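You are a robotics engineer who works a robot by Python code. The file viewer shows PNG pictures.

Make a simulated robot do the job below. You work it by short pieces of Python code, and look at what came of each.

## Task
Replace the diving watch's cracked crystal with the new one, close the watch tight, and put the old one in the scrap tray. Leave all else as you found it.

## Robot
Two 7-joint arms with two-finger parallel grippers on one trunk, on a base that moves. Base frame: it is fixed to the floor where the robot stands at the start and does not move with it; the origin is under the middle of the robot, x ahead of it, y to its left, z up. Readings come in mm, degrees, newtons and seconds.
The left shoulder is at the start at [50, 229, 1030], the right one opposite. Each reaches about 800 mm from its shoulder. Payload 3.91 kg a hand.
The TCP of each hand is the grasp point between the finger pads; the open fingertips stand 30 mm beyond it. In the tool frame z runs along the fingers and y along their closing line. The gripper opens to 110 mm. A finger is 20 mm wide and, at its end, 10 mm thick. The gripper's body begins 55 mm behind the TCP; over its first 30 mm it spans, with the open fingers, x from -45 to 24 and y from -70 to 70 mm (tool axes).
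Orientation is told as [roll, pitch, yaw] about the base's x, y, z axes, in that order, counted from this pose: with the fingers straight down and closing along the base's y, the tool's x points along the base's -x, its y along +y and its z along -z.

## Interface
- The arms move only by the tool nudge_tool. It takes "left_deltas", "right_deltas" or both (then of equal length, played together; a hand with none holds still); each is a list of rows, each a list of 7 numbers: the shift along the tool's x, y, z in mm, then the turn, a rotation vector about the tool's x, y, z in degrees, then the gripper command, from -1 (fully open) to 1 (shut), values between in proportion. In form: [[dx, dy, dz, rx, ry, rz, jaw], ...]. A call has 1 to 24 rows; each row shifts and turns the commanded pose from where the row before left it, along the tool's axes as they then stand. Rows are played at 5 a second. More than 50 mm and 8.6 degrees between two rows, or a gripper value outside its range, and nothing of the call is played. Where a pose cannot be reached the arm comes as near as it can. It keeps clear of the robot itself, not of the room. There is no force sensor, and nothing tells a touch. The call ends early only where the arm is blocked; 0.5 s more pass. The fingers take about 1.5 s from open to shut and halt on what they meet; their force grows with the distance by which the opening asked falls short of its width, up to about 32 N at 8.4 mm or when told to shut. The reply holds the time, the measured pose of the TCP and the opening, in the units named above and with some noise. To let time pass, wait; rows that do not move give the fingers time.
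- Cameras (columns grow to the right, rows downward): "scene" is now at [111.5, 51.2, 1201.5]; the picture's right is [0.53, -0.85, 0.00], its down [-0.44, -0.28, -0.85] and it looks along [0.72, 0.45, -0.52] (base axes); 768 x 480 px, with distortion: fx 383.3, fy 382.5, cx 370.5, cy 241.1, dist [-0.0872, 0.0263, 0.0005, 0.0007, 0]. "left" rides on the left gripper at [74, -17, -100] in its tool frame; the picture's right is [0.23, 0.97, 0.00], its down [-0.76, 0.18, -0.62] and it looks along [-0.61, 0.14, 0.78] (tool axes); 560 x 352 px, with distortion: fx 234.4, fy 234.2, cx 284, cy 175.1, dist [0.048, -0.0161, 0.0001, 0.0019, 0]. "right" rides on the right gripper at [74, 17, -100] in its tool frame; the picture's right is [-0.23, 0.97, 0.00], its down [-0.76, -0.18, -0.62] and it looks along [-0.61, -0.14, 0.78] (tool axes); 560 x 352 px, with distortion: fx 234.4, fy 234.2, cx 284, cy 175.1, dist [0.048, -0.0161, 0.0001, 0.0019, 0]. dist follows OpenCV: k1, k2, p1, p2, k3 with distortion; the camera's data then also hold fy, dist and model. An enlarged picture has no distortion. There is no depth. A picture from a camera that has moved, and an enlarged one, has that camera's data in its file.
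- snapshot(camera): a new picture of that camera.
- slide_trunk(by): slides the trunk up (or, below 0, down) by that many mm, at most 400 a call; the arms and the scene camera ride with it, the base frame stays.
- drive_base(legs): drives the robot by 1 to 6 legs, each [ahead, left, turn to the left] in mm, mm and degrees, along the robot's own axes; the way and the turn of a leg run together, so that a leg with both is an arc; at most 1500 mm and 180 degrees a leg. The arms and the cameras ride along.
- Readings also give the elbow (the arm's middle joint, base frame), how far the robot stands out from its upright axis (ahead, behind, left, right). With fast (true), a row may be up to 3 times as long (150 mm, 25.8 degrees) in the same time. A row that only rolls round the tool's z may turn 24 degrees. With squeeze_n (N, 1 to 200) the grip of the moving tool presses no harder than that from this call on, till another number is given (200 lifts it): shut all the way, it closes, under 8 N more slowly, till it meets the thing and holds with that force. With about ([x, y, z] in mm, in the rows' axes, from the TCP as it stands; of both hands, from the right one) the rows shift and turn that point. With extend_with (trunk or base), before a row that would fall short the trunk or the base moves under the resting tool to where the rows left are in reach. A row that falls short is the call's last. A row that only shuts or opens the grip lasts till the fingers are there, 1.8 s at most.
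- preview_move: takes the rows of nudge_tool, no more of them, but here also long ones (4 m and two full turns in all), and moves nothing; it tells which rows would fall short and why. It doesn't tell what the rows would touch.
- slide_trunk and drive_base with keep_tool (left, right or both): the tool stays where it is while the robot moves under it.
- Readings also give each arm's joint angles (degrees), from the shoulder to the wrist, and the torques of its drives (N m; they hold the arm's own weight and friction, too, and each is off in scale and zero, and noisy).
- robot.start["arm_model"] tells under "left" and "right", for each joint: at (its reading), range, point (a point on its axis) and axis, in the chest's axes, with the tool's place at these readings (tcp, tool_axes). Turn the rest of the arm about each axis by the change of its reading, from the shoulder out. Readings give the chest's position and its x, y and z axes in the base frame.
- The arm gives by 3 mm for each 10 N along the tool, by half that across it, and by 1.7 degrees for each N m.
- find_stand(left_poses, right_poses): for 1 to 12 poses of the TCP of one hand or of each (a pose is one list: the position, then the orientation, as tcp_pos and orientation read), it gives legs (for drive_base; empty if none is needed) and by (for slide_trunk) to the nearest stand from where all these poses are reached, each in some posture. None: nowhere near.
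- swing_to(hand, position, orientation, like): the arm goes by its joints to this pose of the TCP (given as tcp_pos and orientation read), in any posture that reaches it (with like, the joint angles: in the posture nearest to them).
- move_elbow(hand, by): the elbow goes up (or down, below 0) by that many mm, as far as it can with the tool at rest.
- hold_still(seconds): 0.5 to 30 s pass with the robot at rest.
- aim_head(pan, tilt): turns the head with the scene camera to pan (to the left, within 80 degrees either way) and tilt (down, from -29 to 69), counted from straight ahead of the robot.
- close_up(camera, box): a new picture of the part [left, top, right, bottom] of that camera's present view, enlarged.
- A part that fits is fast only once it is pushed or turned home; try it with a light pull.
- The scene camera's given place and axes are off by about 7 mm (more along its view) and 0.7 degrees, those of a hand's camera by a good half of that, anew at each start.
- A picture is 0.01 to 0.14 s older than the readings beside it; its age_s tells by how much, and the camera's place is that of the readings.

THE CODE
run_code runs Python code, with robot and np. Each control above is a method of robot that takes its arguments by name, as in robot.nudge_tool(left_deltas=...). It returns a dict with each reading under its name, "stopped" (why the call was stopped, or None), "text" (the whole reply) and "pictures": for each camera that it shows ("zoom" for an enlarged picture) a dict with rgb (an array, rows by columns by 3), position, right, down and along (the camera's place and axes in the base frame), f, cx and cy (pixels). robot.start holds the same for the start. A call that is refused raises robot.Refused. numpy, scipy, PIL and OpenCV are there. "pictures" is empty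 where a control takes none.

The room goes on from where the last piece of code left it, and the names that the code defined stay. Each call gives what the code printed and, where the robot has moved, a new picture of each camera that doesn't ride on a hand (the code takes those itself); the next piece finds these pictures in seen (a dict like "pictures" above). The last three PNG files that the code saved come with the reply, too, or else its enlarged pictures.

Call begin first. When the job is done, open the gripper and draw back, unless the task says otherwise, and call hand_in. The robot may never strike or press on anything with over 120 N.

Request:
begin()

```text
The code runs in /workdir/runs/start0.
time_s: 0.0
left_tcp_pos: [345.0, 394.7, 979.5]
left_orientation: [0.0, 0.0, 0.0]
left_width: 109.7
left_joint angles: [1.6, 115.1, 9.0, 114.1, 117.1, -89.0, 25.5]
left_joint torques: [6.65, 8.63, 5.14, -2.22, -0.05, 0.01, 0.09]
left_elbow: [65.9, 507.0, 1162.9]
right_tcp_pos: [351.9, 26.9, 977.9]
right_orientation: [-0.1, 0.0, -0.1]
right_width: 110.2
right_joint angles: [104.3, 11.0, -79.4, 101.2, -73.4, 99.9, -87.0]
right_joint torques: [8.84, 0.13, 5.54, -1.57, -0.05, -0.06, -0.03]
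right_elbow: [346.2, -267.4, 1110.1]
trunk travel left (down, up): [-250.0, 253.0]
robot x, y, heading: [1.7, 1.8, 0.1]
stands out: [412.0, 295.0, 580.0, 321.0]
chest position: [-0.6, 0.2, 1030.0]
chest axes: [[1.0, 0.0, 0.0], [0.0, 1.0, 0.0], [0.0, 0.0, 1.0]]
head pan, tilt: [31.9, 31.4]
at 0 s; pictures: scene
```

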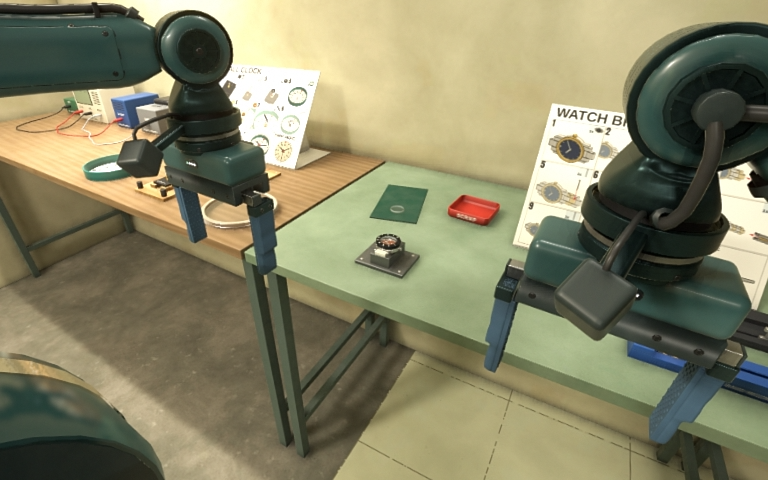

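```python
print(robot.start.keys())
print(robot.start['text'])
print(robot.start['arm_model'])
for k,v in robot.start['pictures'].items():
    print(k,{a:b for a,b in v.items() if a!='rgb'})
r=robot.close_up(camera='scene',box=[340,170,520,290])
r=robot.close_up(camera='scene',box=[350,220,430,280])
```

```text
dict_keys(['stopped', 'text', 'time_s', 'left_tcp_pos', 'left_orientation', 'left_width', 'left_joint angles', 'left_joint torques', 'left_elbow', 'right_tcp_pos', 'right_orientation', 'right_width', 'right_joint angles', 'right_joint torques', 'right_elbow', 'trunk travel left (down, up)', 'robot x, y, heading', 'stands out', 'chest position', 'chest axes', 'head pan, tilt', 'pictures', 'arm_model'])
time_s: 0.0
left_tcp_pos: [345.0, 394.7, 979.5]
left_orientation: [0.0, 0.0, 0.0]
left_width: 109.7
left_joint angles: [1.6, 115.1, 9.0, 114.1, 117.1, -89.0, 25.5]
left_joint torques: [6.65, 8.63, 5.14, -2.22, -0.05, 0.01, 0.09]
left_elbow: [65.9, 507.0, 1162.9]
right_tcp_pos: [351.9, 26.9, 977.9]
right_orientation: [-0.1, 0.0, -0.1]
right_width: 110.2
right_joint angles: [104.3, 11.0, -79.4, 101.2, -73.4, 99.9, -87.0]
right_joint torques: [8.84, 0.13, 5.54, -1.57, -0.05, -0.06, -0.03]
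right_elbow: [346.2, -267.4, 1110.1]
trunk travel left (down, up): [-250.0, 253.0]
robot x, y, heading: [1.7, 1.8, 0.1]
stands out: [412.0, 295.0, 580.0, 321.0]
chest position: [-0.6, 0.2, 1030.0]
chest axes: [[1.0, 0.0, 0.0], [0.0, 1.0, 0.0], [0.0, 0.0, 1.0]]
head pan, tilt: [31.9, 31.4]
{'left': {'at': [1.63, 115.06, 9.03, 114.12, 117.12, -88.99, 25.53], 'range': [[-66.0, 170.0], [-23.0, 147.0], [-147.0, 147.0], [2.0, 144.0], [-164.0, 164.0], [-115.0, 115.0], [-172.0, 172.0]], 'point': [[50.0, 164.6, 0.0], [50.0, 229.0, 0.0], [48.9, 313.2, 39.4], [65.9, 508.5, 134.6], [160.4, 483.1, 142.1], [344.4, 395.2, 138.5], [344.4, 395.2, 83.5]], 'axis': [[0.0, -1.0, 0.0], [0.9996, 0.0, 0.0285], [0.0121, -0.9059, -0.4233], [0.1825, 0.4182, -0.8898], [-0.9022, 0.4309, 0.0175], [-0.4309, -0.9024, -0.0001], [-0.0002, -0.0001, 1.0]], 'slides': [False, False, False, False, False, False, False], 'tcp': [344.4, 395.2, -51.5], 'tool_axes': [[-1.0, 0.0, -0.0002], [0.0, 1.0, 0.0001], [0.0002, 0.0001, -1.0]]}, 'right': {'at': [104.32, 11.03, -79.44, 101.24, -73.38, 99.89, -87.0], 'range': [[-66.0, 170.0], [-23.0, 147.0], [-147.0, 147.0], [2.0, 144.0], [-164.0, 164.0], [-115.0, 115.0], [-172.0, 172.0]], 'point': [[50.0, -164.6, 0.0], [50.0, -229.0, 0.0], [138.4, -246.8, 22.6], [347.6, -269.0, 79.7], [361.8, -174.6, 101.9], [351.4, 26.1, 137.1], [351.4, 26.1, 82.1]], 'axis': [[0.0, -1.0, 0.0], [0.2474, 0.0, -0.9689], [0.951, -0.1913, 0.2428], [-0.2771, -0.1799, 0.9438], [-0.0511, 0.9837, 0.1725], [-0.9987, -0.0519, -0.0001], [0.0001, 0.0006, -1.0]], 'slides': [False, False, False, False, False, False, False], 'tcp': [351.4, 26.2, -52.9], 'tool_axes': [[-1.0, 0.0005, -0.0001], [0.0005, 1.0, 0.0006], [0.0001, 0.0006, -1.0]]}}
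scene {'position': array([ 111.5,   51.2, 1201.5]), 'right': array([ 0.529 , -0.8486,  0.    ]), 'down': array([-0.4423, -0.2758, -0.8534]), 'along': array([ 0.7242,  0.4515, -0.5213]), 'f': 383.3, 'cx': 370.5, 'cy': 241.1, 'fy': 382.5, 'dist': array([-0.0872,  0.0263,  0.0005,  0.0007,  0.    ]), 'model': 'radial', 'age_s': 0.042}
right {'position': array([ 277.9,   42.5, 1076.7]), 'right': array([0.2288, 0.9735, 0.0018]), 'down': array([ 0.7614, -0.1801,  0.6227]), 'along': array([ 0.6066, -0.141 , -0.7824]), 'f': 234.4, 'cx': 284.0, 'cy': 175.1, 'fy': 234.2, 'dist': array([ 0.048 , -0.0161,  0.0001,  0.0019,  0.    ]), 'model': 'radial', 'age_s': 0.05}
left {'position': array([ 270.9,  379.3, 1078.7]), 'right': array([-0.2282,  0.9737,  0.    ]), 'down': array([0.7606, 0.1782, 0.6244]), 'along': array([ 0.6078,  0.1425, -0.7811]), 'f': 234.4, 'cx': 284.0, 'cy': 175.1, 'fy': 234.2, 'dist': array([ 0.048 , -0.0161,  0.0001,  0.0019,  0.    ]), 'model': 'radial', 'age_s': 0.024}
at 0 s; pictures: 002_zoom.png, 003_zoom.png
```

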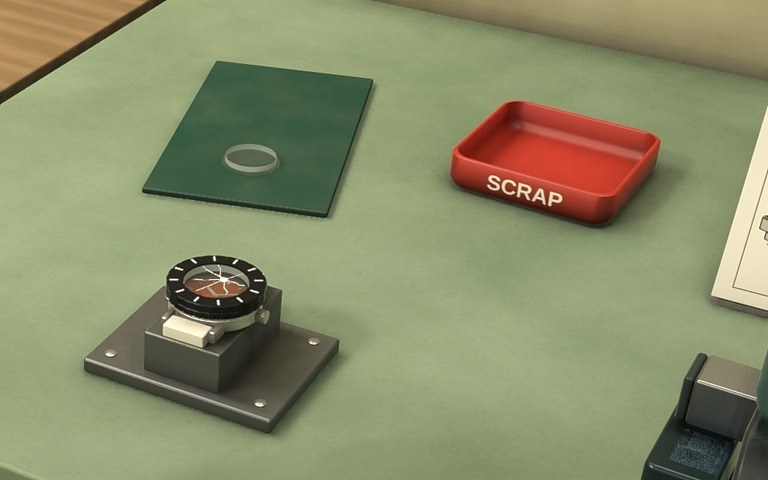

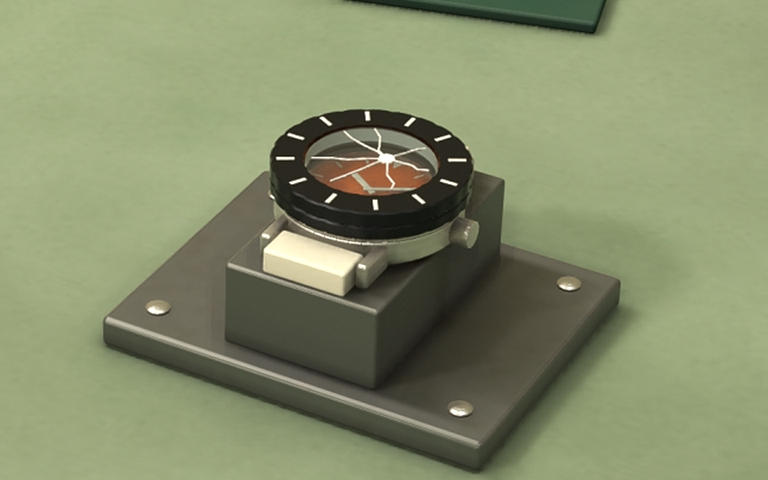

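```python
from PIL import Image
import cv2, time
def save(p,name):
    Image.fromarray(np.asarray(p['rgb']).astype(np.uint8)).save(name)
l=robot.snapshot(camera='left'); r=robot.snapshot(camera='right')
save(l['pictures']['left'],'l.png'); save(r['pictures']['right'],'r.png')
z=robot.close_up(camera='scene',box=[500,90,680,260]); save(z['pictures']['zoom'],'z.png')
print(z['text']); print({a:b for a,b in z['pictures']['zoom'].items() if a!='rgb'})
```

```text
2.66 times; it has an f, cx and cy of its own
{'position': array([ 111.5,   51.2, 1201.5]), 'right': array([ 0.529 , -0.8486,  0.    ]), 'down': array([-0.4423, -0.2758, -0.8534]), 'along': array([ 0.7242,  0.4515, -0.5213]), 'f': 1019.4, 'cx': -225.9, 'cy': 427.3, 'age_s': 0.042}
at 0 s; pictures: l.png, r.png, z.png
```

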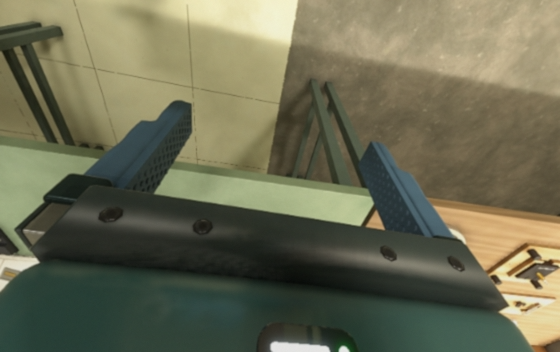

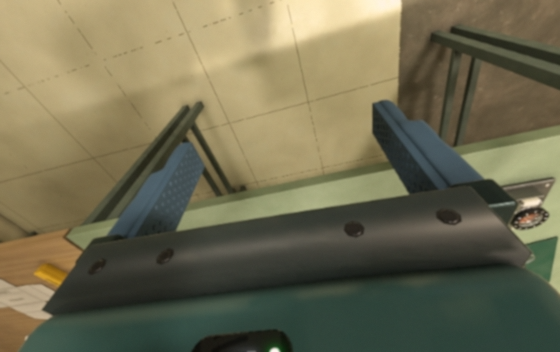

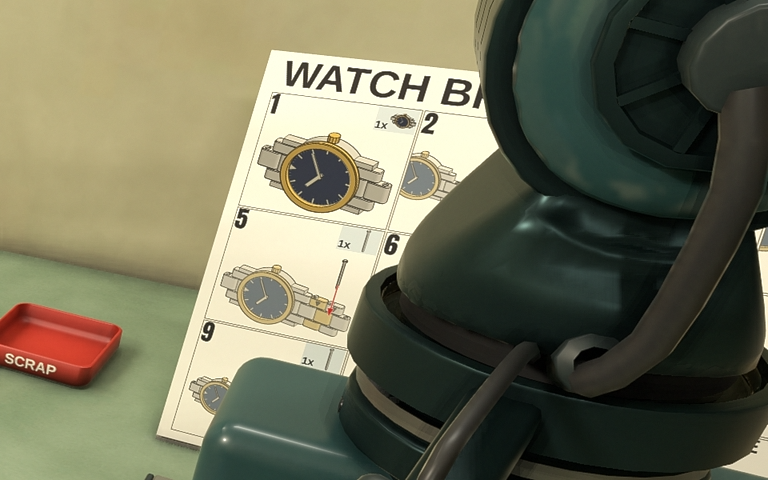

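```python
from scipy.spatial.transform import Rotation as Rot
def ray(p,u,v):
    f=p['f']; fy=p.get('fy',f)
    if 'dist' in p and p['dist'] is not None:
        K=np.array([[f,0,p['cx']],[0,fy,p['cy']],[0,0,1.]])
        x,y=cv2.undistortPoints(np.array([[[u,v]]],float),K,np.array(p['dist'],float))[0,0]
    else:
        x,y=(u-p['cx'])/f,(v-p['cy'])/fy
    d=np.array(p['along'])+x*np.array(p['right'])+y*np.array(p['down'])
    return np.array(p['position'],float),d/np.linalg.norm(d)
def proj(p,X):
    X=np.atleast_2d(X)-np.array(p['position'])
    c=np.stack([X@p['right'],X@p['down'],X@p['along']],1)
    f=p['f']; fy=p.get('fy',f)
    K=np.array([[f,0,p['cx']],[0,fy,p['cy']],[0,0,1.]])
    d=np.array(p['dist'],float) if 'dist' in p else np.zeros(5)
    return cv2.projectPoints(c,np.zeros(3),np.zeros(3),K,d)[0][:,0]
def tri(rays):
    A=np.zeros((3,3));b=np.zeros(3)
    for o,d in rays:
        M=np.eye(3)-np.outer(d,d);A+=M;b+=M@o
    X=np.linalg.solve(A,b)
    return X,[np.linalg.norm(np.cross(X-o,d)) for o,d in rays]
def onz(p,u,v,z):
    o,d=ray(p,u,v); return o+d*(z-o[2])/d[2]
S0=robot.start['pictures']['scene']
print(tri([ray(S0,388.5,240),ray(r['pictures']['right'],530,218)]))
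a=robot.aim_head(pan=-15,tilt=30)
print(a['text'])
```

```text
(array([640.64336154, 343.25483998, 831.05154021]), [np.float64(3.738915785996482), np.float64(3.7389157859965385)])
time_s: 1.6
left_tcp_pos: [345.1, 394.7, 979.5]
left_orientation: [0.0, 0.0, 0.0]
left_width: 109.7
left_joint angles: [1.6, 115.1, 9.0, 114.1, 117.1, -89.0, 25.5]
left_joint torques: [6.67, 8.72, 5.13, -2.48, -0.05, 0.08, 0.04]
left_elbow: [65.9, 507.0, 1162.9]
right_tcp_pos: [351.9, 26.9, 977.9]
right_orientation: [-0.1, 0.0, -0.1]
right_width: 110.2
right_joint angles: [104.3, 11.0, -79.4, 101.2, -73.4, 99.9, -87.0]
right_joint torques: [9.19, 0.29, 5.3, -1.43, -0.02, -0.11, 0.05]
right_elbow: [346.2, -267.4, 1110.1]
trunk travel left (down, up): [-250.0, 253.0]
robot x, y, heading: [1.7, 1.8, 0.1]
stands out: [412.0, 295.0, 580.0, 321.0]
chest position: [-0.6, 0.2, 1030.0]
chest axes: [[1.0, 0.0, 0.0], [0.0, 1.0, 0.0], [0.0, 0.0, 1.0]]
head pan, tilt: [-14.9, 29.9]
at 2 s; pictures: scene
```

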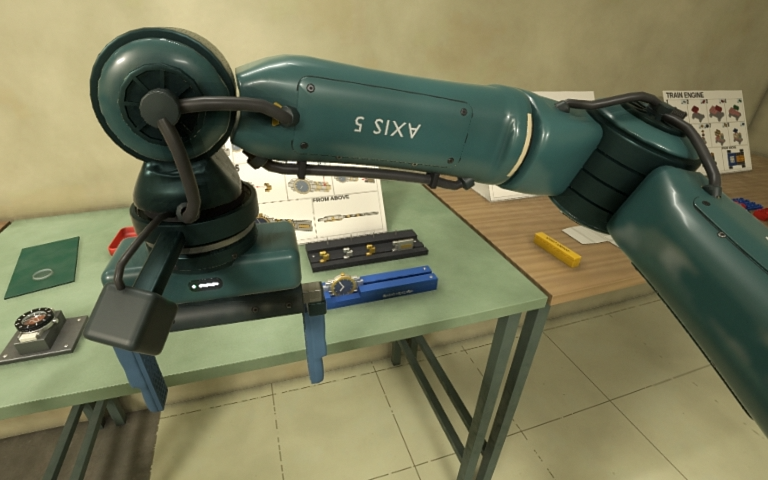

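```python
for n,(u,v) in dict(corner=(244,252),edge=(500,350),plate_fl=(360,262),plate_fr=(404,276),cry=(399,209),tray=(473,212),mat1=(371,217),mat2=(417,222),mat3=(428,188),mat4=(388,184),back=(385,162),poster=(514,246)).items():
    print(n,onz(S0,u,v,790).round(0))
a=robot.aim_head(pan=50,tilt=60)
```

```text
corner [515. 599. 790.]
edge [528.  94. 790.]
plate_fl [608. 384. 790.]
plate_fr [613. 293. 790.]
cry [844. 428. 790.]
tray [924. 272. 790.]
mat1 [774. 463. 790.]
mat2 [808. 363. 790.]
mat3 [997. 422. 790.]
mat4 [963. 526. 790.]
back [1111.  621.  790.]
poster [822. 149. 790.]
at 3 s; pictures: scene
```

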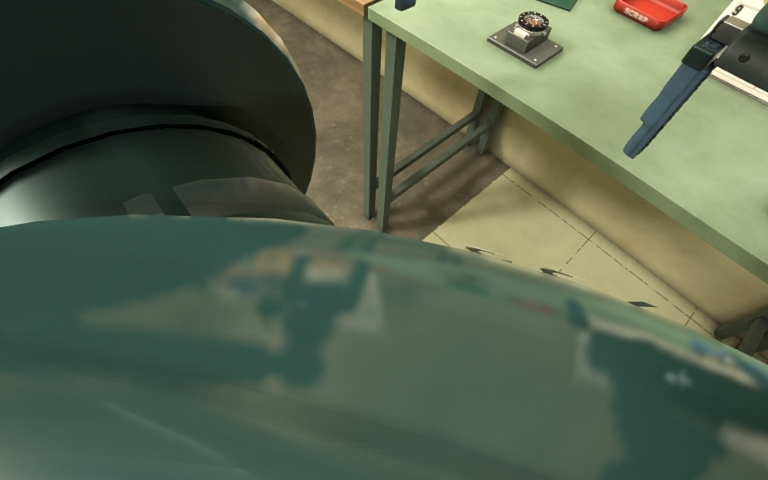

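```python
W=[640,343,860,0,0,0]; C=[844,428,825,0,0,0]; T=[924,272,850,0,0,0]
for kw in [dict(left_poses=[W]),dict(left_poses=[W,C]),dict(left_poses=[W,C,T]),dict(left_poses=[W,C],right_poses=[W]),dict(left_poses=[W,C,T],right_poses=[W]),dict(right_poses=[W,T],left_poses=[W,C])]:
    try:
        print(list(kw.keys()),[len(v) for v in kw.values()],robot.find_stand(**kw)['text'])
    except Exception as e: print(e)
```

```text
['left_poses'] [1] legs: [[150.0, 0.0, 0.0]]
by: 0.0
['left_poses'] [2] legs: [[375.0, 0.0, 0.0]]
by: 0.0
['left_poses'] [3] legs: [[375.0, 0.0, 0.0]]
by: 0.0
['left_poses', 'right_poses'] [2, 1] legs: [[375.0, 225.0, 0.0]]
by: 0.0
['left_poses', 'right_poses'] [3, 1] legs: [[375.0, 150.0, 0.0]]
by: 100.0
['right_poses', 'left_poses'] [2, 2] legs: [[375.0, 300.0, 0.0]]
by: 100.0
at 3 s; pictures: scene
```

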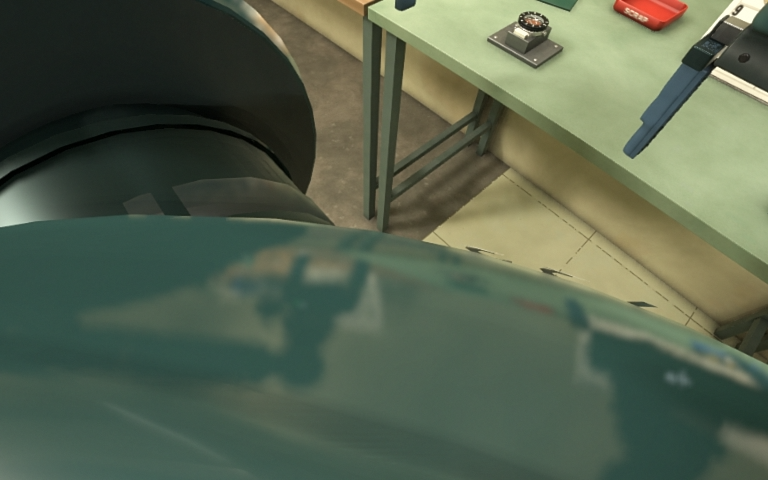

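```python
R0=np.diag([-1.,1,-1])
def RM(o): return Rot.from_euler('xyz',o,degrees=True).as_matrix()@R0
def OR(R): return Rot.from_matrix(R@R0).as_euler('xyz',degrees=True)
state={'last':a}
cmd={}
jawc={'left':-1.0,'right':-1.0}
def meas(h,res=None):
    res=res or state['last']
    return np.array(res[h+'_tcp_pos'],float),RM(res[h+'_orientation'])
def sync(h=None):
    for k in ([h] if h else ['left','right']): cmd[k]=meas(k)
sync()
def rows_to(P,R,P1,R1,jaw,step=25,ang=7.5,n=None):
    rv=Rot.from_matrix(R.T@R1).as_rotvec()
    if n is None: n=max(1,int(np.ceil(np.linalg.norm(P1-P)/step)),int(np.ceil(np.degrees(np.linalg.norm(rv))/ang)))
    rows=[];Rc=R.copy();dR=Rot.from_rotvec(rv/n).as_matrix()
    for i in range(n):
        rows.append([float(x) for x in list(Rc.T@((P1-P)/n))+list(np.degrees(rv/n))+[jaw]]);Rc=Rc@dR
    return rows
def brief(h,res=None):
    res=res or state['last']
    print(h,'t',res['time_s'],'pos',res[h+'_tcp_pos'],'ori',res[h+'_orientation'],'w',res[h+'_width'],'q',res[h+'_joint angles'],'stop',res['stopped'])
def go(h,P=None,o=None,jaw=None,step=25,ang=7.5,n=None,R=None,quiet=False,**kw):
    P0,Rr=cmd[h]
    P1=P0 if P is None else np.array(P,float)
    R1=R if R is not None else (Rr if o is None else RM(o))
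    if jaw is not None: jawc[h]=jaw
    rows=rows_to(P0,Rr,P1,R1,jawc[h],step,ang,n)
    for i in range(0,len(rows),24):
        res=robot.nudge_tool(**{h+'_deltas':rows[i:i+24]},**kw)
        state['last']=res
        if res['stopped']:
            print('STOPPED',res['text']); sync(h); return res
    cmd[h]=(P1,R1)
    if not quiet: brief(h)
    return res
def snap(c,name=None):
    p=robot.snapshot(camera=c)['pictures'][c]
    if name: save(p,name)
    return p
def zoom(c,box,name=None):
    p=robot.close_up(camera=c,box=[float(b) for b in box])['pictures']['zoom']
    if name: save(p,name)
    return p
res=go('right',[352,27,978],[0,50,0])
print(res['text'])
p=snap('right','r.png')
```

```text
right t 5.2 pos [352.2, 27.2, 978.1] ori [0.2, 50.1, 0.0] w 110.2 q [96.9, 5.4, -86.8, 71.0, -35.6, 111.9, -101.3] stop None
time_s: 5.2
left_tcp_pos: [345.0, 394.8, 979.6]
left_orientation: [0.0, 0.0, 0.0]
left_width: 109.7
left_joint angles: [1.7, 115.2, 9.2, 114.0, 117.3, -89.1, 25.5]
left_joint torques: [6.29, 8.17, 5.17, -2.31, -0.1, 0.04, 0.11]
left_elbow: [67.7, 508.9, 1164.0]
right_tcp_pos: [352.2, 27.2, 978.1]
right_orientation: [0.2, 50.1, 0.0]
right_width: 110.2
right_joint angles: [96.9, 5.4, -86.8, 71.0, -35.6, 111.9, -101.3]
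right_joint torques: [10.43, -0.38, 4.84, -0.69, 0.75, 0.05, 0.07]
right_elbow: [361.1, -238.6, 1065.1]
right joints allow a turn about the tool's z of: [310.0, -70.0]
trunk travel left (down, up): [-250.0, 253.0]
robot x, y, heading: [1.7, 1.8, 0.1]
stands out: [550.0, 295.0, 580.0, 299.0]
chest position: [-0.5, -0.9, 1027.8]
chest axes: [[1.0, 0.0, 0.0001], [0.0, 1.0, -0.0001], [-0.0001, 0.0001, 1.0]]
head pan, tilt: [49.9, 60.0]
at 5 s; pictures: scene, r.png
```

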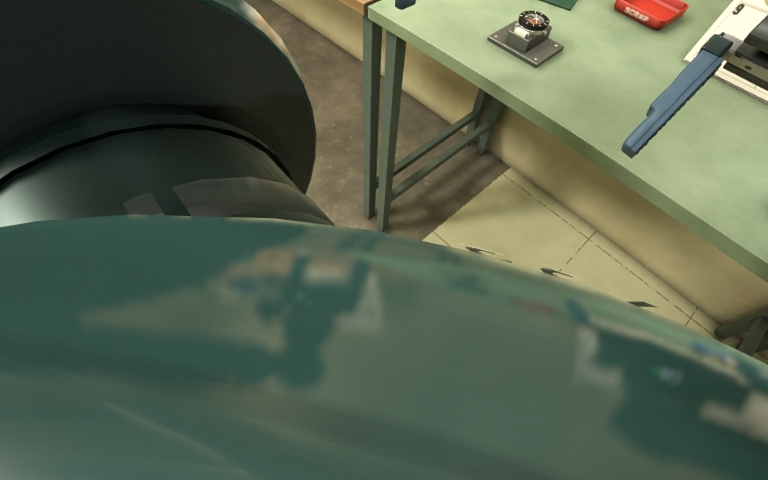

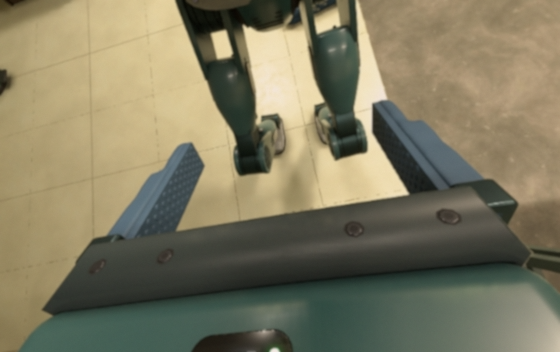

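```python
for z in (350,450,550): print(z,onz(p,350,156,z).round(),onz(p,252,174,z).round())
print('toe',onz(p,277,153,20).round(),onz(p,322,145,20).round())
for z in (650,750,800): print('pelvis',z,onz(p,265,28,z).round())
res=go('right',[352,27,978],[0,75,0])
p2=snap('right','r.png')
res=go('right',[352,27,978],[0,0,0])
a=robot.aim_head(pan=20,tilt=35)
```

```text
350 [197. 154. 350.] [ 195. -172.  350.]
450 [221. 139. 450.] [ 220. -143.  450.]
550 [246. 124. 550.] [ 245. -114.  550.]
toe [  33. -130.   20.] [38. 89. 20.]
pelvis 650 [-55. -14. 650.]
pelvis 750 [ 42.  -1. 750.]
pelvis 800 [ 91.   6. 800.]
right t 6.4 pos [351.7, 27.0, 977.9] ori [1.2, 69.8, 1.1] w 110.2 q [108.8, -2.2, -120.7, 62.1, 0.0, 115.1, -121.0] stop None
right t 8.9 pos [350.3, 27.1, 975.9] ori [0.2, -5.3, -0.1] w 110.2 q [148.5, 2.3, -122.8, 104.7, -36.5, 60.3, -109.3] stop None
at 10 s; pictures: scene, r.png
```

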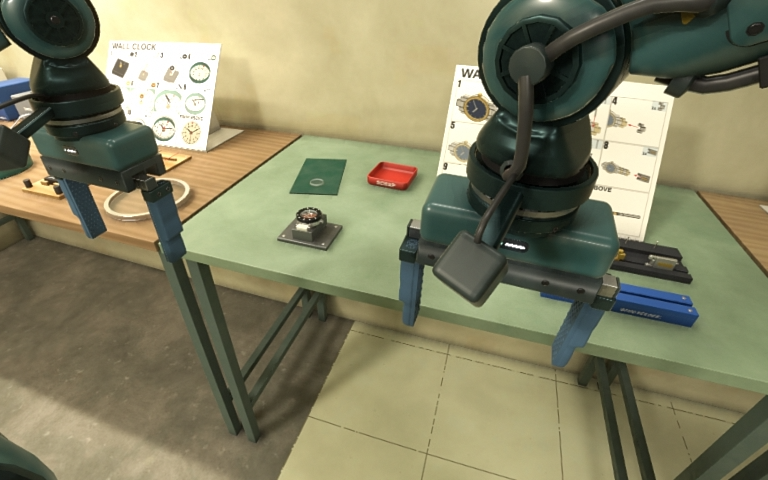

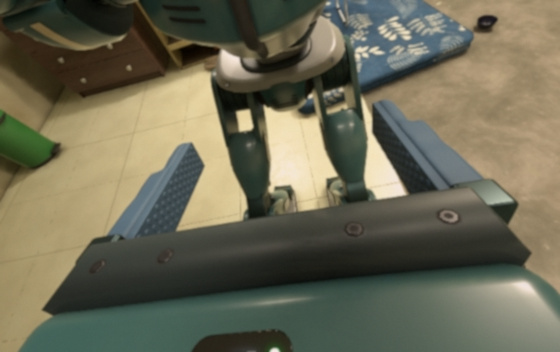

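```python
def go(h,P=None,o=None,jaw=None,step=25,ang=7.5,n=None,R=None,quiet=False,**kw):
    P0,Rr=cmd[h]
    P1=P0 if P is None else np.array(P,float)
    R1=R if R is not None else (Rr if o is None else RM(o))
    if jaw is not None: jawc[h]=jaw
    rows=rows_to(P0,Rr,P1,R1,jawc[h],step,ang,n)
    for i in range(0,len(rows),24):
        res=robot.nudge_tool(**{h+'_deltas':rows[i:i+24]},**kw)
        state['last']=res
        if res['stopped'] or 'short' in res['text']:
            print('STOPPED/SHORT',res['text']); sync(h); return res
    cmd[h]=(P1,R1)
    Pm,Rm=meas(h)
    e=np.linalg.norm(Pm-P1); ea=np.degrees(Rot.from_matrix(Rm.T@R1).magnitude())
    if e>2.5 or ea>1.5: print('DEVIATION',(Pm-P1).round(1),round(ea,1))
    if not quiet: brief(h)
    return res
print(res['text'])
sync('right')
go('right',[330,-120,1000],[0,0,0])
S1=seen['scene']
a=robot.drive_base(legs=[[100,280,0]]); state['last']=a; sync(); print(a['text'])
a=robot.aim_head(pan=5,tilt=35)
```

```text
time_s: 8.9
left_tcp_pos: [344.7, 394.9, 979.7]
left_orientation: [0.0, 0.0, 0.0]
left_width: 109.7
left_joint angles: [1.6, 115.1, 9.1, 114.1, 117.2, -89.0, 25.5]
left_joint torques: [7.25, 8.7, 5.01, -2.16, -0.08, 0.06, 0.12]
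left_elbow: [67.0, 508.8, 1168.1]
right_tcp_pos: [350.3, 27.1, 975.9]
right_orientation: [0.2, -5.3, -0.1]
right_width: 110.2
right_joint angles: [148.5, 2.3, -122.8, 104.7, -36.5, 60.3, -109.3]
right_joint torques: [6.7, 3.81, 1.98, -3.99, -0.3, -0.12, 0.07]
right_elbow: [221.3, -223.7, 1290.4]
right joints allow a turn about the tool's z of: [310.0, -80.0]
trunk travel left (down, up): [-250.0, 253.0]
robot x, y, heading: [1.7, 1.8, 0.1]
stands out: [390.0, 295.0, 580.0, 295.0]
chest position: [-1.0, -0.7, 1030.3]
chest axes: [[1.0, 0.0, 0.0005], [0.0, 1.0, -0.0002], [-0.0005, 0.0002, 1.0]]
head pan, tilt: [49.9, 60.0]
right t 12.1 pos [330.4, -120.8, 1000.9] ori [0.0, 0.1, 0.2] w 110.2 q [148.4, 33.1, -122.3, 119.8, -45.6, 75.3, -113.8] stop None
time_s: 15.1
left_tcp_pos: [440.3, 675.6, 978.6]
left_orientation: [0.0, 0.0, 0.4]
left_width: 109.7
left_joint angles: [1.6, 115.0, 9.0, 114.1, 117.1, -89.0, 25.5]
left_joint torques: [7.23, 8.78, 5.27, -2.34, -0.1, 0.04, 0.1]
left_elbow: [159.5, 786.3, 1165.9]
right_tcp_pos: [429.9, 159.2, 1001.1]
right_orientation: [-0.1, 0.1, 0.4]
right_width: 110.2
right_joint angles: [148.4, 33.0, -122.3, 119.7, -45.6, 75.4, -113.8]
right_joint torques: [6.45, -1.48, 3.43, -3.52, -0.08, -0.02, 0.02]
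right_elbow: [303.5, -103.5, 1256.2]
trunk travel left (down, up): [-250.0, 253.0]
robot x, y, heading: [100.8, 276.8, 0.5]
stands out: [390.0, 295.0, 580.0, 453.0]
chest position: [98.0, 278.5, 1030.5]
chest axes: [[1.0, 0.0076, 0.0002], [-0.0076, 1.0, -0.0002], [-0.0002, 0.0002, 1.0]]
head pan, tilt: [20.1, 35.0]
at 16 s; pictures: scene
```

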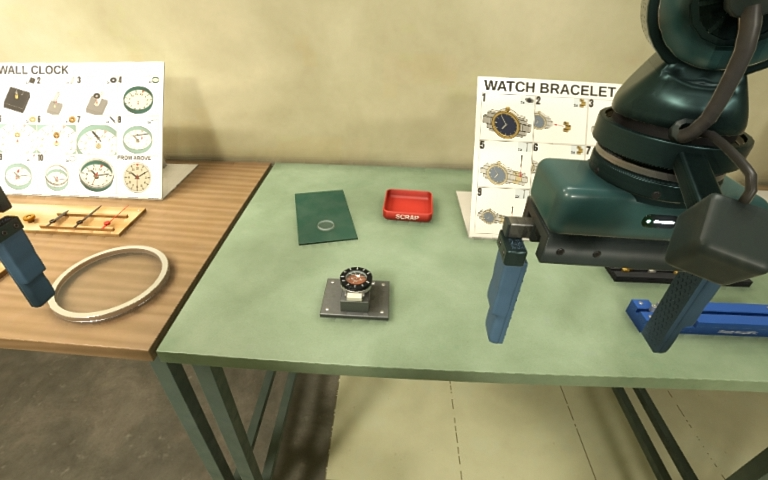

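```python
S2=seen['scene']
for n,(a0,a2) in dict(watch=((388.5,239.5),(356,277)),cry=((398.5,207.5),(326,224.5)),mat1=((371,217.5),(298.5,244.5)),mat2=((417,222.5),(357,238.5)),mat3=((428,188.5),(343,190)),mat4=((388.5,184.5),(294.5,193)),corner=((244,252),(158,351)),tray=((473,206),(408,202))).items():
    X,e=tri([ray(S0,*a0),ray(S2,*a2)]);print(n,X.round(1),np.round(e,1))
z=zoom('scene',[292,240,420,320],'z1.png')
z2=zoom('scene',[280,175,440,275],'z2.png')
```

```text
watch [653.4 349.6 827. ] [0.7 0.7]
cry [857.5 436.8 785.1] [1.1 1.1]
mat1 [803.3 481.2 770.3] [0.2 0.2]
mat2 [824.6 370.3 777.9] [1.1 1.1]
mat3 [1008.8  426.5  783.2] [0.4 0.4]
mat4 [990.  538.1 778.1] [2.1 2.1]
corner [519.2 604.4 785.9] [0.2 0.2]
tray [932.1 275.9 801.8] [0.4 0.4]
at 16 s; pictures: z1.png, z2.png
```

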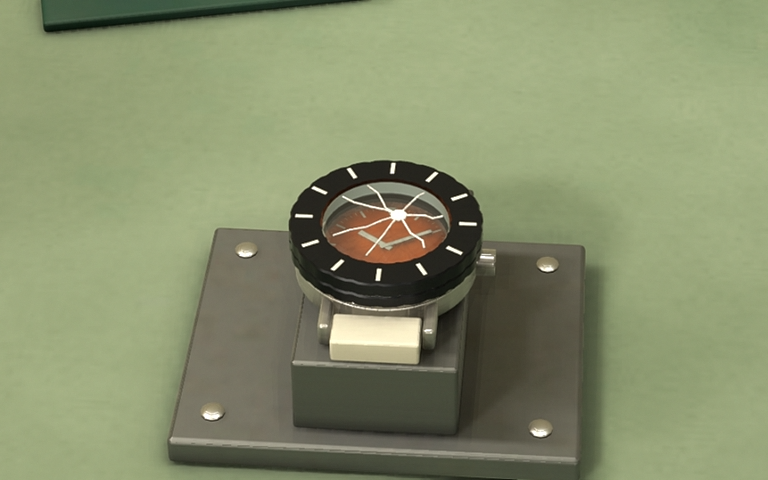

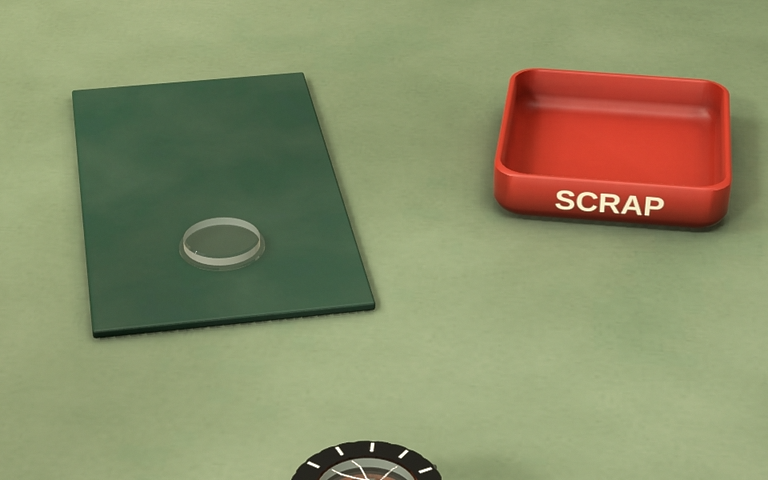

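```python
a=robot.drive_base(legs=[[130,-45,-0.5]]); state['last']=a; print(a['text'])
a=robot.drive_base(legs=[[95,0,0]]); state['last']=a; sync(); print(a['text'])
a=robot.aim_head(pan=15,tilt=48)
```

```text
time_s: 17.8
left_tcp_pos: [569.7, 631.0, 978.6]
left_orientation: [0.0, -0.1, 0.1]
left_width: 109.7
left_joint angles: [1.6, 115.1, 9.0, 114.1, 117.1, -89.0, 25.5]
left_joint torques: [7.03, 8.63, 4.83, -2.48, -0.06, 0.08, 0.09]
left_elbow: [290.3, 738.8, 1164.5]
right_tcp_pos: [558.5, 114.8, 1000.3]
right_orientation: [-0.2, 0.1, 0.1]
right_width: 110.2
right_joint angles: [148.4, 33.0, -122.3, 119.7, -45.6, 75.3, -113.8]
right_joint torques: [6.48, -1.72, 3.59, -3.75, -0.03, -0.09, -0.03]
right_elbow: [428.0, -147.2, 1255.6]
trunk travel left (down, up): [-250.0, 253.0]
robot x, y, heading: [228.0, 229.7, -0.1]
stands out: [390.0, 295.0, 580.0, 453.0]
chest position: [226.7, 235.2, 1030.1]
chest axes: [[1.0, 0.0019, -0.0003], [-0.0019, 1.0, 0.0], [0.0003, 0.0, 1.0]]
head pan, tilt: [5.0, 35.0]
time_s: 19.2
left_tcp_pos: [663.3, 631.3, 978.0]
left_orientation: [0.0, -0.1, 0.2]
left_width: 109.7
left_joint angles: [1.6, 115.1, 9.0, 114.1, 117.1, -89.0, 25.5]
left_joint torques: [7.03, 8.04, 4.99, -2.24, -0.03, 0.07, 0.04]
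left_elbow: [386.5, 746.0, 1166.0]
right_tcp_pos: [652.5, 115.6, 1000.0]
right_orientation: [-0.2, 0.1, 0.2]
right_width: 110.2
right_joint angles: [148.4, 33.0, -122.3, 119.7, -45.6, 75.3, -113.8]
right_joint torques: [6.57, -1.47, 3.58, -4.14, -0.05, -0.04, 0.02]
right_elbow: [523.2, -148.1, 1255.8]
trunk travel left (down, up): [-250.0, 253.0]
robot x, y, heading: [319.7, 233.8, 0.1]
stands out: [390.0, 295.0, 580.0, 453.0]
chest position: [319.7, 235.6, 1029.8]
chest axes: [[1.0, 0.0038, -0.0004], [-0.0038, 1.0, 0.0], [0.0004, 0.0, 1.0]]
head pan, tilt: [5.0, 35.0]
at 20 s; pictures: scene
```

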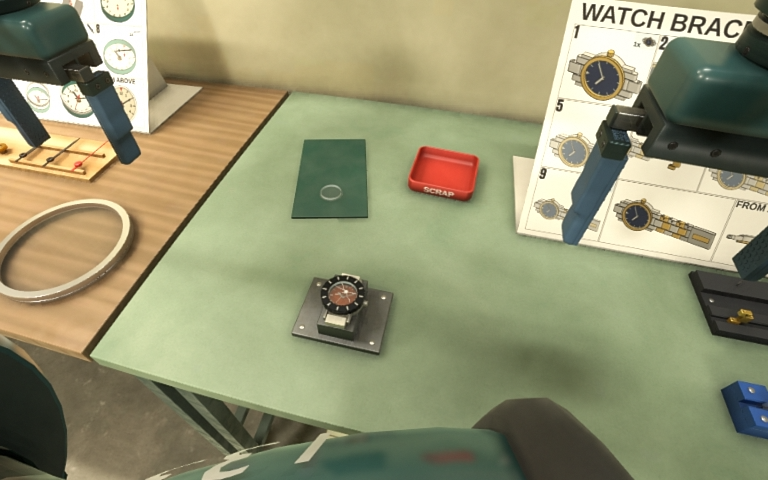

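```python
state['last']=a
S3=seen['scene']
Z3w=zoom('scene',[279,255,407,335],'z1.png')
Z3c=zoom('scene',[267,152,395,232],'z2.png')
print(tri([ray(S0,388.5,239.5),ray(S2,356,277),ray(S3,342.5,293.5)]))
print(tri([ray(S0,398.5,207.5),ray(S2,326,224.5),ray(S3,331,191.5)]))
go('left',[653,352,930],[0,0,0])
L1=snap('left','l.png')
```

```text
(array([651.86363431, 348.99024651, 828.0213676 ]), [np.float64(0.873313479243634), np.float64(0.7761643889652898), np.float64(0.334057707824049)])
(array([854.15582787, 435.67213676, 786.76048024]), [np.float64(1.5099059498440899), np.float64(0.9230139844407218), np.float64(0.6195651219747401)])
left t 23.2 pos [654.3, 352.6, 931.0] ori [0.1, 0.0, 0.4] w 109.7 q [-42.7, 147.0, 58.1, 124.9, 122.1, -68.5, 74.5] stop None
at 23 s; pictures: scene, z1.png, z2.png, l.png
```

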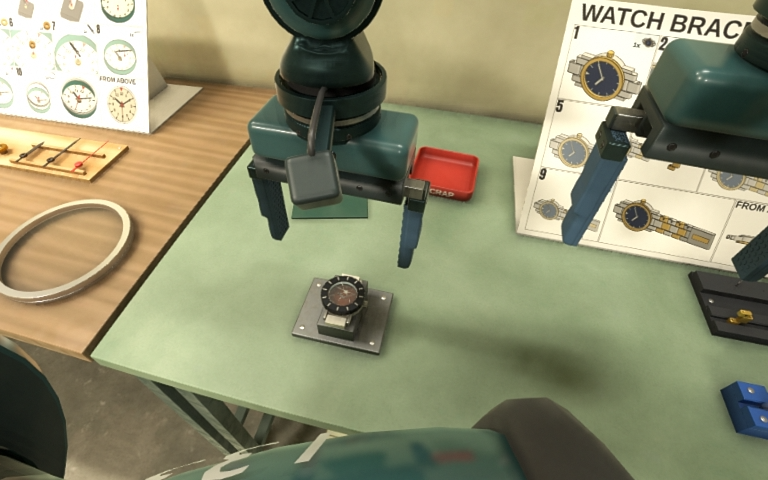

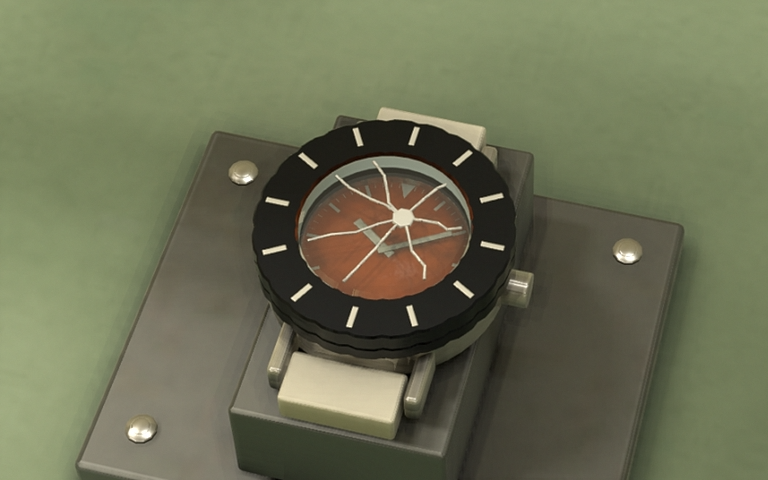

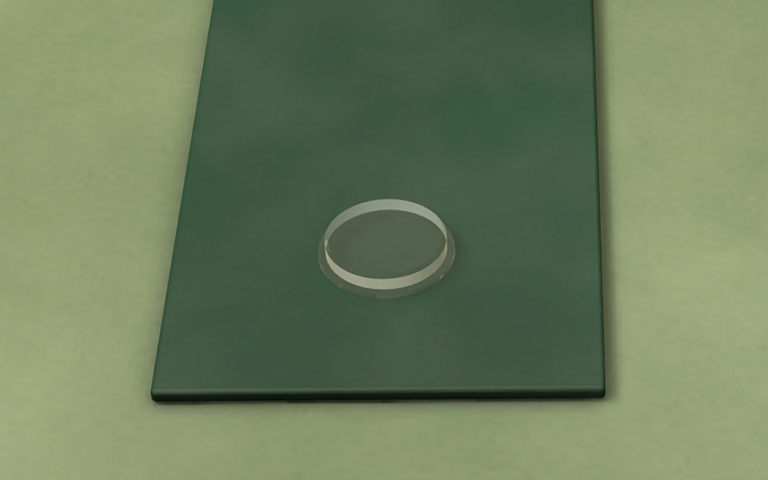

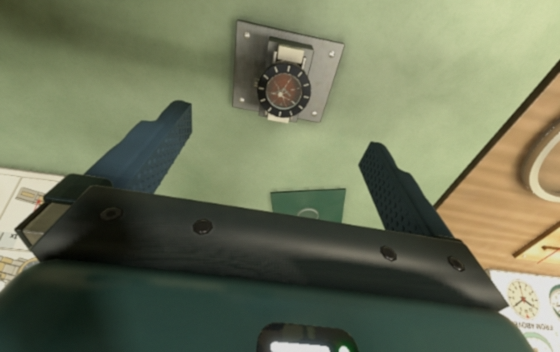

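```python
def zoom_at(c,X,w=None,name=None,p=None):
    p=p or snap(c)
    u,v=proj(p,np.array(X,float))[0]
    H,Wd=p['rgb'].shape[:2]
    w=w or Wd/6; h=w*H/Wd
    l=min(max(u-w/2,0),Wd-w); t=min(max(v-h/2,0),H-h)
    return zoom(c,[l,t,l+w,t+h],name)
Wc=np.array([652,349,828.])
z=zoom_at('left',Wc,130,'z1.png')
print(z['rgb'].shape,{a:b for a,b in z.items() if a!='rgb'})
print(state['last']['text'])
```

```text
(350, 560, 3) {'position': array([ 579.5,  334.4, 1031. ]), 'right': array([-0.2324,  0.9726,  0.0021]), 'down': array([0.761 , 0.1805, 0.6232]), 'along': array([ 0.6057,  0.1464, -0.7822]), 'f': 1014.5, 'cx': 295.4, 'cy': 513.5, 'age_s': 0.049}
time_s: 23.2
left_tcp_pos: [654.3, 352.6, 931.0]
left_orientation: [0.1, 0.0, 0.4]
left_width: 109.7
left_joint angles: [-42.7, 147.0, 58.1, 124.9, 122.1, -68.5, 74.5]
left_joint torques: [11.28, 0.35, 4.17, -2.63, -0.03, 0.15, 0.03]
left_elbow: [561.6, 619.1, 1222.4]
right_tcp_pos: [652.7, 115.6, 1000.2]
right_orientation: [-0.3, 0.1, 0.2]
right_width: 110.2
right_joint angles: [148.4, 33.0, -122.4, 119.8, -45.7, 75.2, -113.7]
right_joint torques: [6.2, -1.15, 3.46, -3.93, 0.01, -0.09, 0.04]
right_elbow: [523.2, -148.1, 1255.8]
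left joints allow a turn about the tool's z of: [250.0, -90.0]
trunk travel left (down, up): [-250.0, 253.0]
robot x, y, heading: [320.2, 233.8, 0.1]
stands out: [378.0, 295.0, 453.0, 453.0]
chest position: [321.0, 235.0, 1030.9]
chest axes: [[1.0, 0.0038, 0.0001], [-0.0038, 1.0, 0.0], [-0.0001, 0.0, 1.0]]
head pan, tilt: [15.1, 48.0]
at 23 s; pictures: z1.png
```

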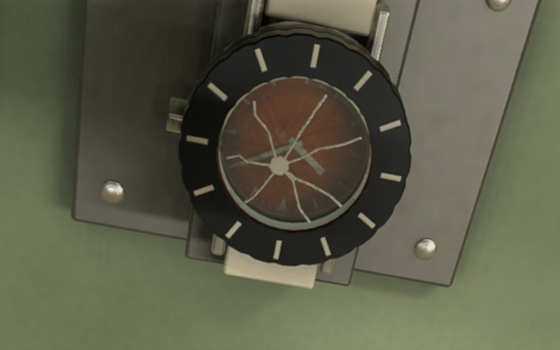

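```python
from scipy import ndimage as ndi
def ticks(p,C=None,dbg=None):
    C=Wc if C is None else C
    im=np.asarray(p['rgb']).astype(float); g=im.mean(2)
    gs=cv2.GaussianBlur(g,(0,0),0.7)
    u0,v0=proj(p,C)[0]; sc=p['f']/((C-p['position'])@p['along'])
    k=int(sc*3.0)|1
    bg=cv2.morphologyEx(gs,cv2.MORPH_OPEN,cv2.getStructuringElement(cv2.MORPH_ELLIPSE,(k,k)))
    th=gs-bg
    lab,n=ndi.label((th>35)&(bg<60))
    out=[]
    for i in range(1,n+1):
        m=lab==i; A=m.sum()/sc**2
        if not 1.5<A<9: continue
        md=ndi.binary_dilation(m,iterations=2); ring=ndi.binary_dilation(m,iterations=4)&~md
        if np.percentile(gs[ring],85)>60: continue
        w=np.clip(th-8,0,None)*md; yy,xx=np.nonzero(md)
        u,v=(w[yy,xx]*xx).sum()/w.sum(),(w[yy,xx]*yy).sum()/w.sum()
        X=onz(p,u,v,C[2])
        if np.linalg.norm(X[:2]-C[:2])<32: out.append((u,v,X[0],X[1]))
    out=np.array(out)
    # robust circle
    best=None
    import itertools
    for tr in itertools.combinations(range(len(out)),3):
        q=out[list(tr),2:4]
        try: s=np.linalg.solve(np.c_[2*q,np.ones(3)],(q**2).sum(1))
        except: continue
        rr=np.sqrt(s[2]+s[:2]@s[:2]); inl=np.abs(np.linalg.norm(out[:,2:4]-s[:2],axis=1)-rr)<0.5
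        if 15<rr<26 and (best is None or inl.sum()>best.sum()): best=inl
    out=out[best]; q=out[:,2:4]
    s=np.linalg.lstsq(np.c_[2*q,np.ones(len(q))],(q**2).sum(1),rcond=None)[0]
    rr=np.sqrt(s[2]+s[:2]@s[:2]); an=np.degrees(np.arctan2(q[:,1]-s[1],q[:,0]-s[0]))
    ph=np.degrees(np.angle(np.exp(1j*np.radians(an*12)).mean()))/12
    return dict(uv=out[:,:2],ang=an,c=s[:2],r=rr,ph=ph,n=len(out))
t=ticks(z); print(t)
views={'left':[],'right':[]}
def take(h,X=None,w=130):
    X=Wc if X is None else X
    p=snap(h); res=robot.close_up
    u,v=proj(p,X)[0]; hh=w*352/560
    l=min(max(u-w/2,0),560-w); t=min(max(v-hh/2,0),352-hh)
    zz=zoom(h,[l,t,l+w,t+hh])
    return zz
def view(h,o,d=100,off=(0,0,0),w=140):
    R=RM(o); P=Wc-R@(np.array([0,0,d])+np.array(off))
    go(h,P,R=R); time.sleep(0.4)
    zz=take(h,w=w)
    try:
        t=ticks(zz); print('   n',t['n'],t['c'].round(2),round(t['r'],2),round(t['ph'],2))
        views[h].append((zz,t))
    except Exception as e: print('fail',e)
    return zz
views['left'].append((z,t))
for o in ([0,0,-45],[0,0,-88],[0,0,45],[0,0,80]):
    zz=view('left',o)
```

```text
{'uv': array([[314.66507215,  55.33030267],
       [260.5161218 ,  59.50193119],
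       [362.6096572 ,  80.13526455],
       [217.10403638,  91.1443716 ],
       [390.03796003, 125.29903281],
       [196.94811402, 139.54047364],
       [390.62550627, 176.63404519],
       [203.28761455, 189.86745974],
       [366.38787033, 220.14386327],
       [232.93990064, 229.31214385],
       [325.1409924 , 246.03080012],
       [277.07363461, 249.23958028]]), 'ang': array([-177.5060932 , -147.37717109,  152.39232397, -117.31114512,
        122.39205964,  -87.32092912,   92.43771444,  -57.46023434,
         62.47593146,  -27.59300798,   32.4316636 ,    2.38394142]), 'c': array([648.32434574, 351.16467565]), 'r': np.float64(19.70445621214989), 'ph': np.float64(2.4954145265193164), 'n': 12}
left t 25.0 pos [653.3, 349.3, 927.9] ori [0.0, -0.1, -44.9] w 109.7 q [-51.5, 143.9, 67.3, 125.0, 116.6, -75.0, 34.0] stop None
   n 12 [649.84 354.71] 19.67 2.47
left t 26.6 pos [653.3, 348.9, 928.3] ori [0.0, -0.1, -88.0] w 109.7 q [-55.0, 142.9, 71.1, 124.8, 114.9, -77.7, -7.8] stop None
   n 12 [650.49 356.72] 19.71 2.58
left t 30.6 pos [653.3, 348.3, 929.3] ori [0.2, 0.1, 45.1] w 109.7 q [-44.2, 147.0, 59.6, 124.7, 121.4, -69.2, 120.2] stop None
   n 9 [652.28 349.88] 19.81 2.6
left t 32.0 pos [653.8, 348.3, 929.0] ori [0.1, 0.1, 80.1] w 109.7 q [-44.5, 146.9, 59.7, 124.7, 121.1, -69.2, 155.5] stop None
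   n 6 [655.16 349.52] 19.66 2.46
at 32 s; pictures: scene, 048_zoom.png, 051_zoom.png, 054_zoom.png
```

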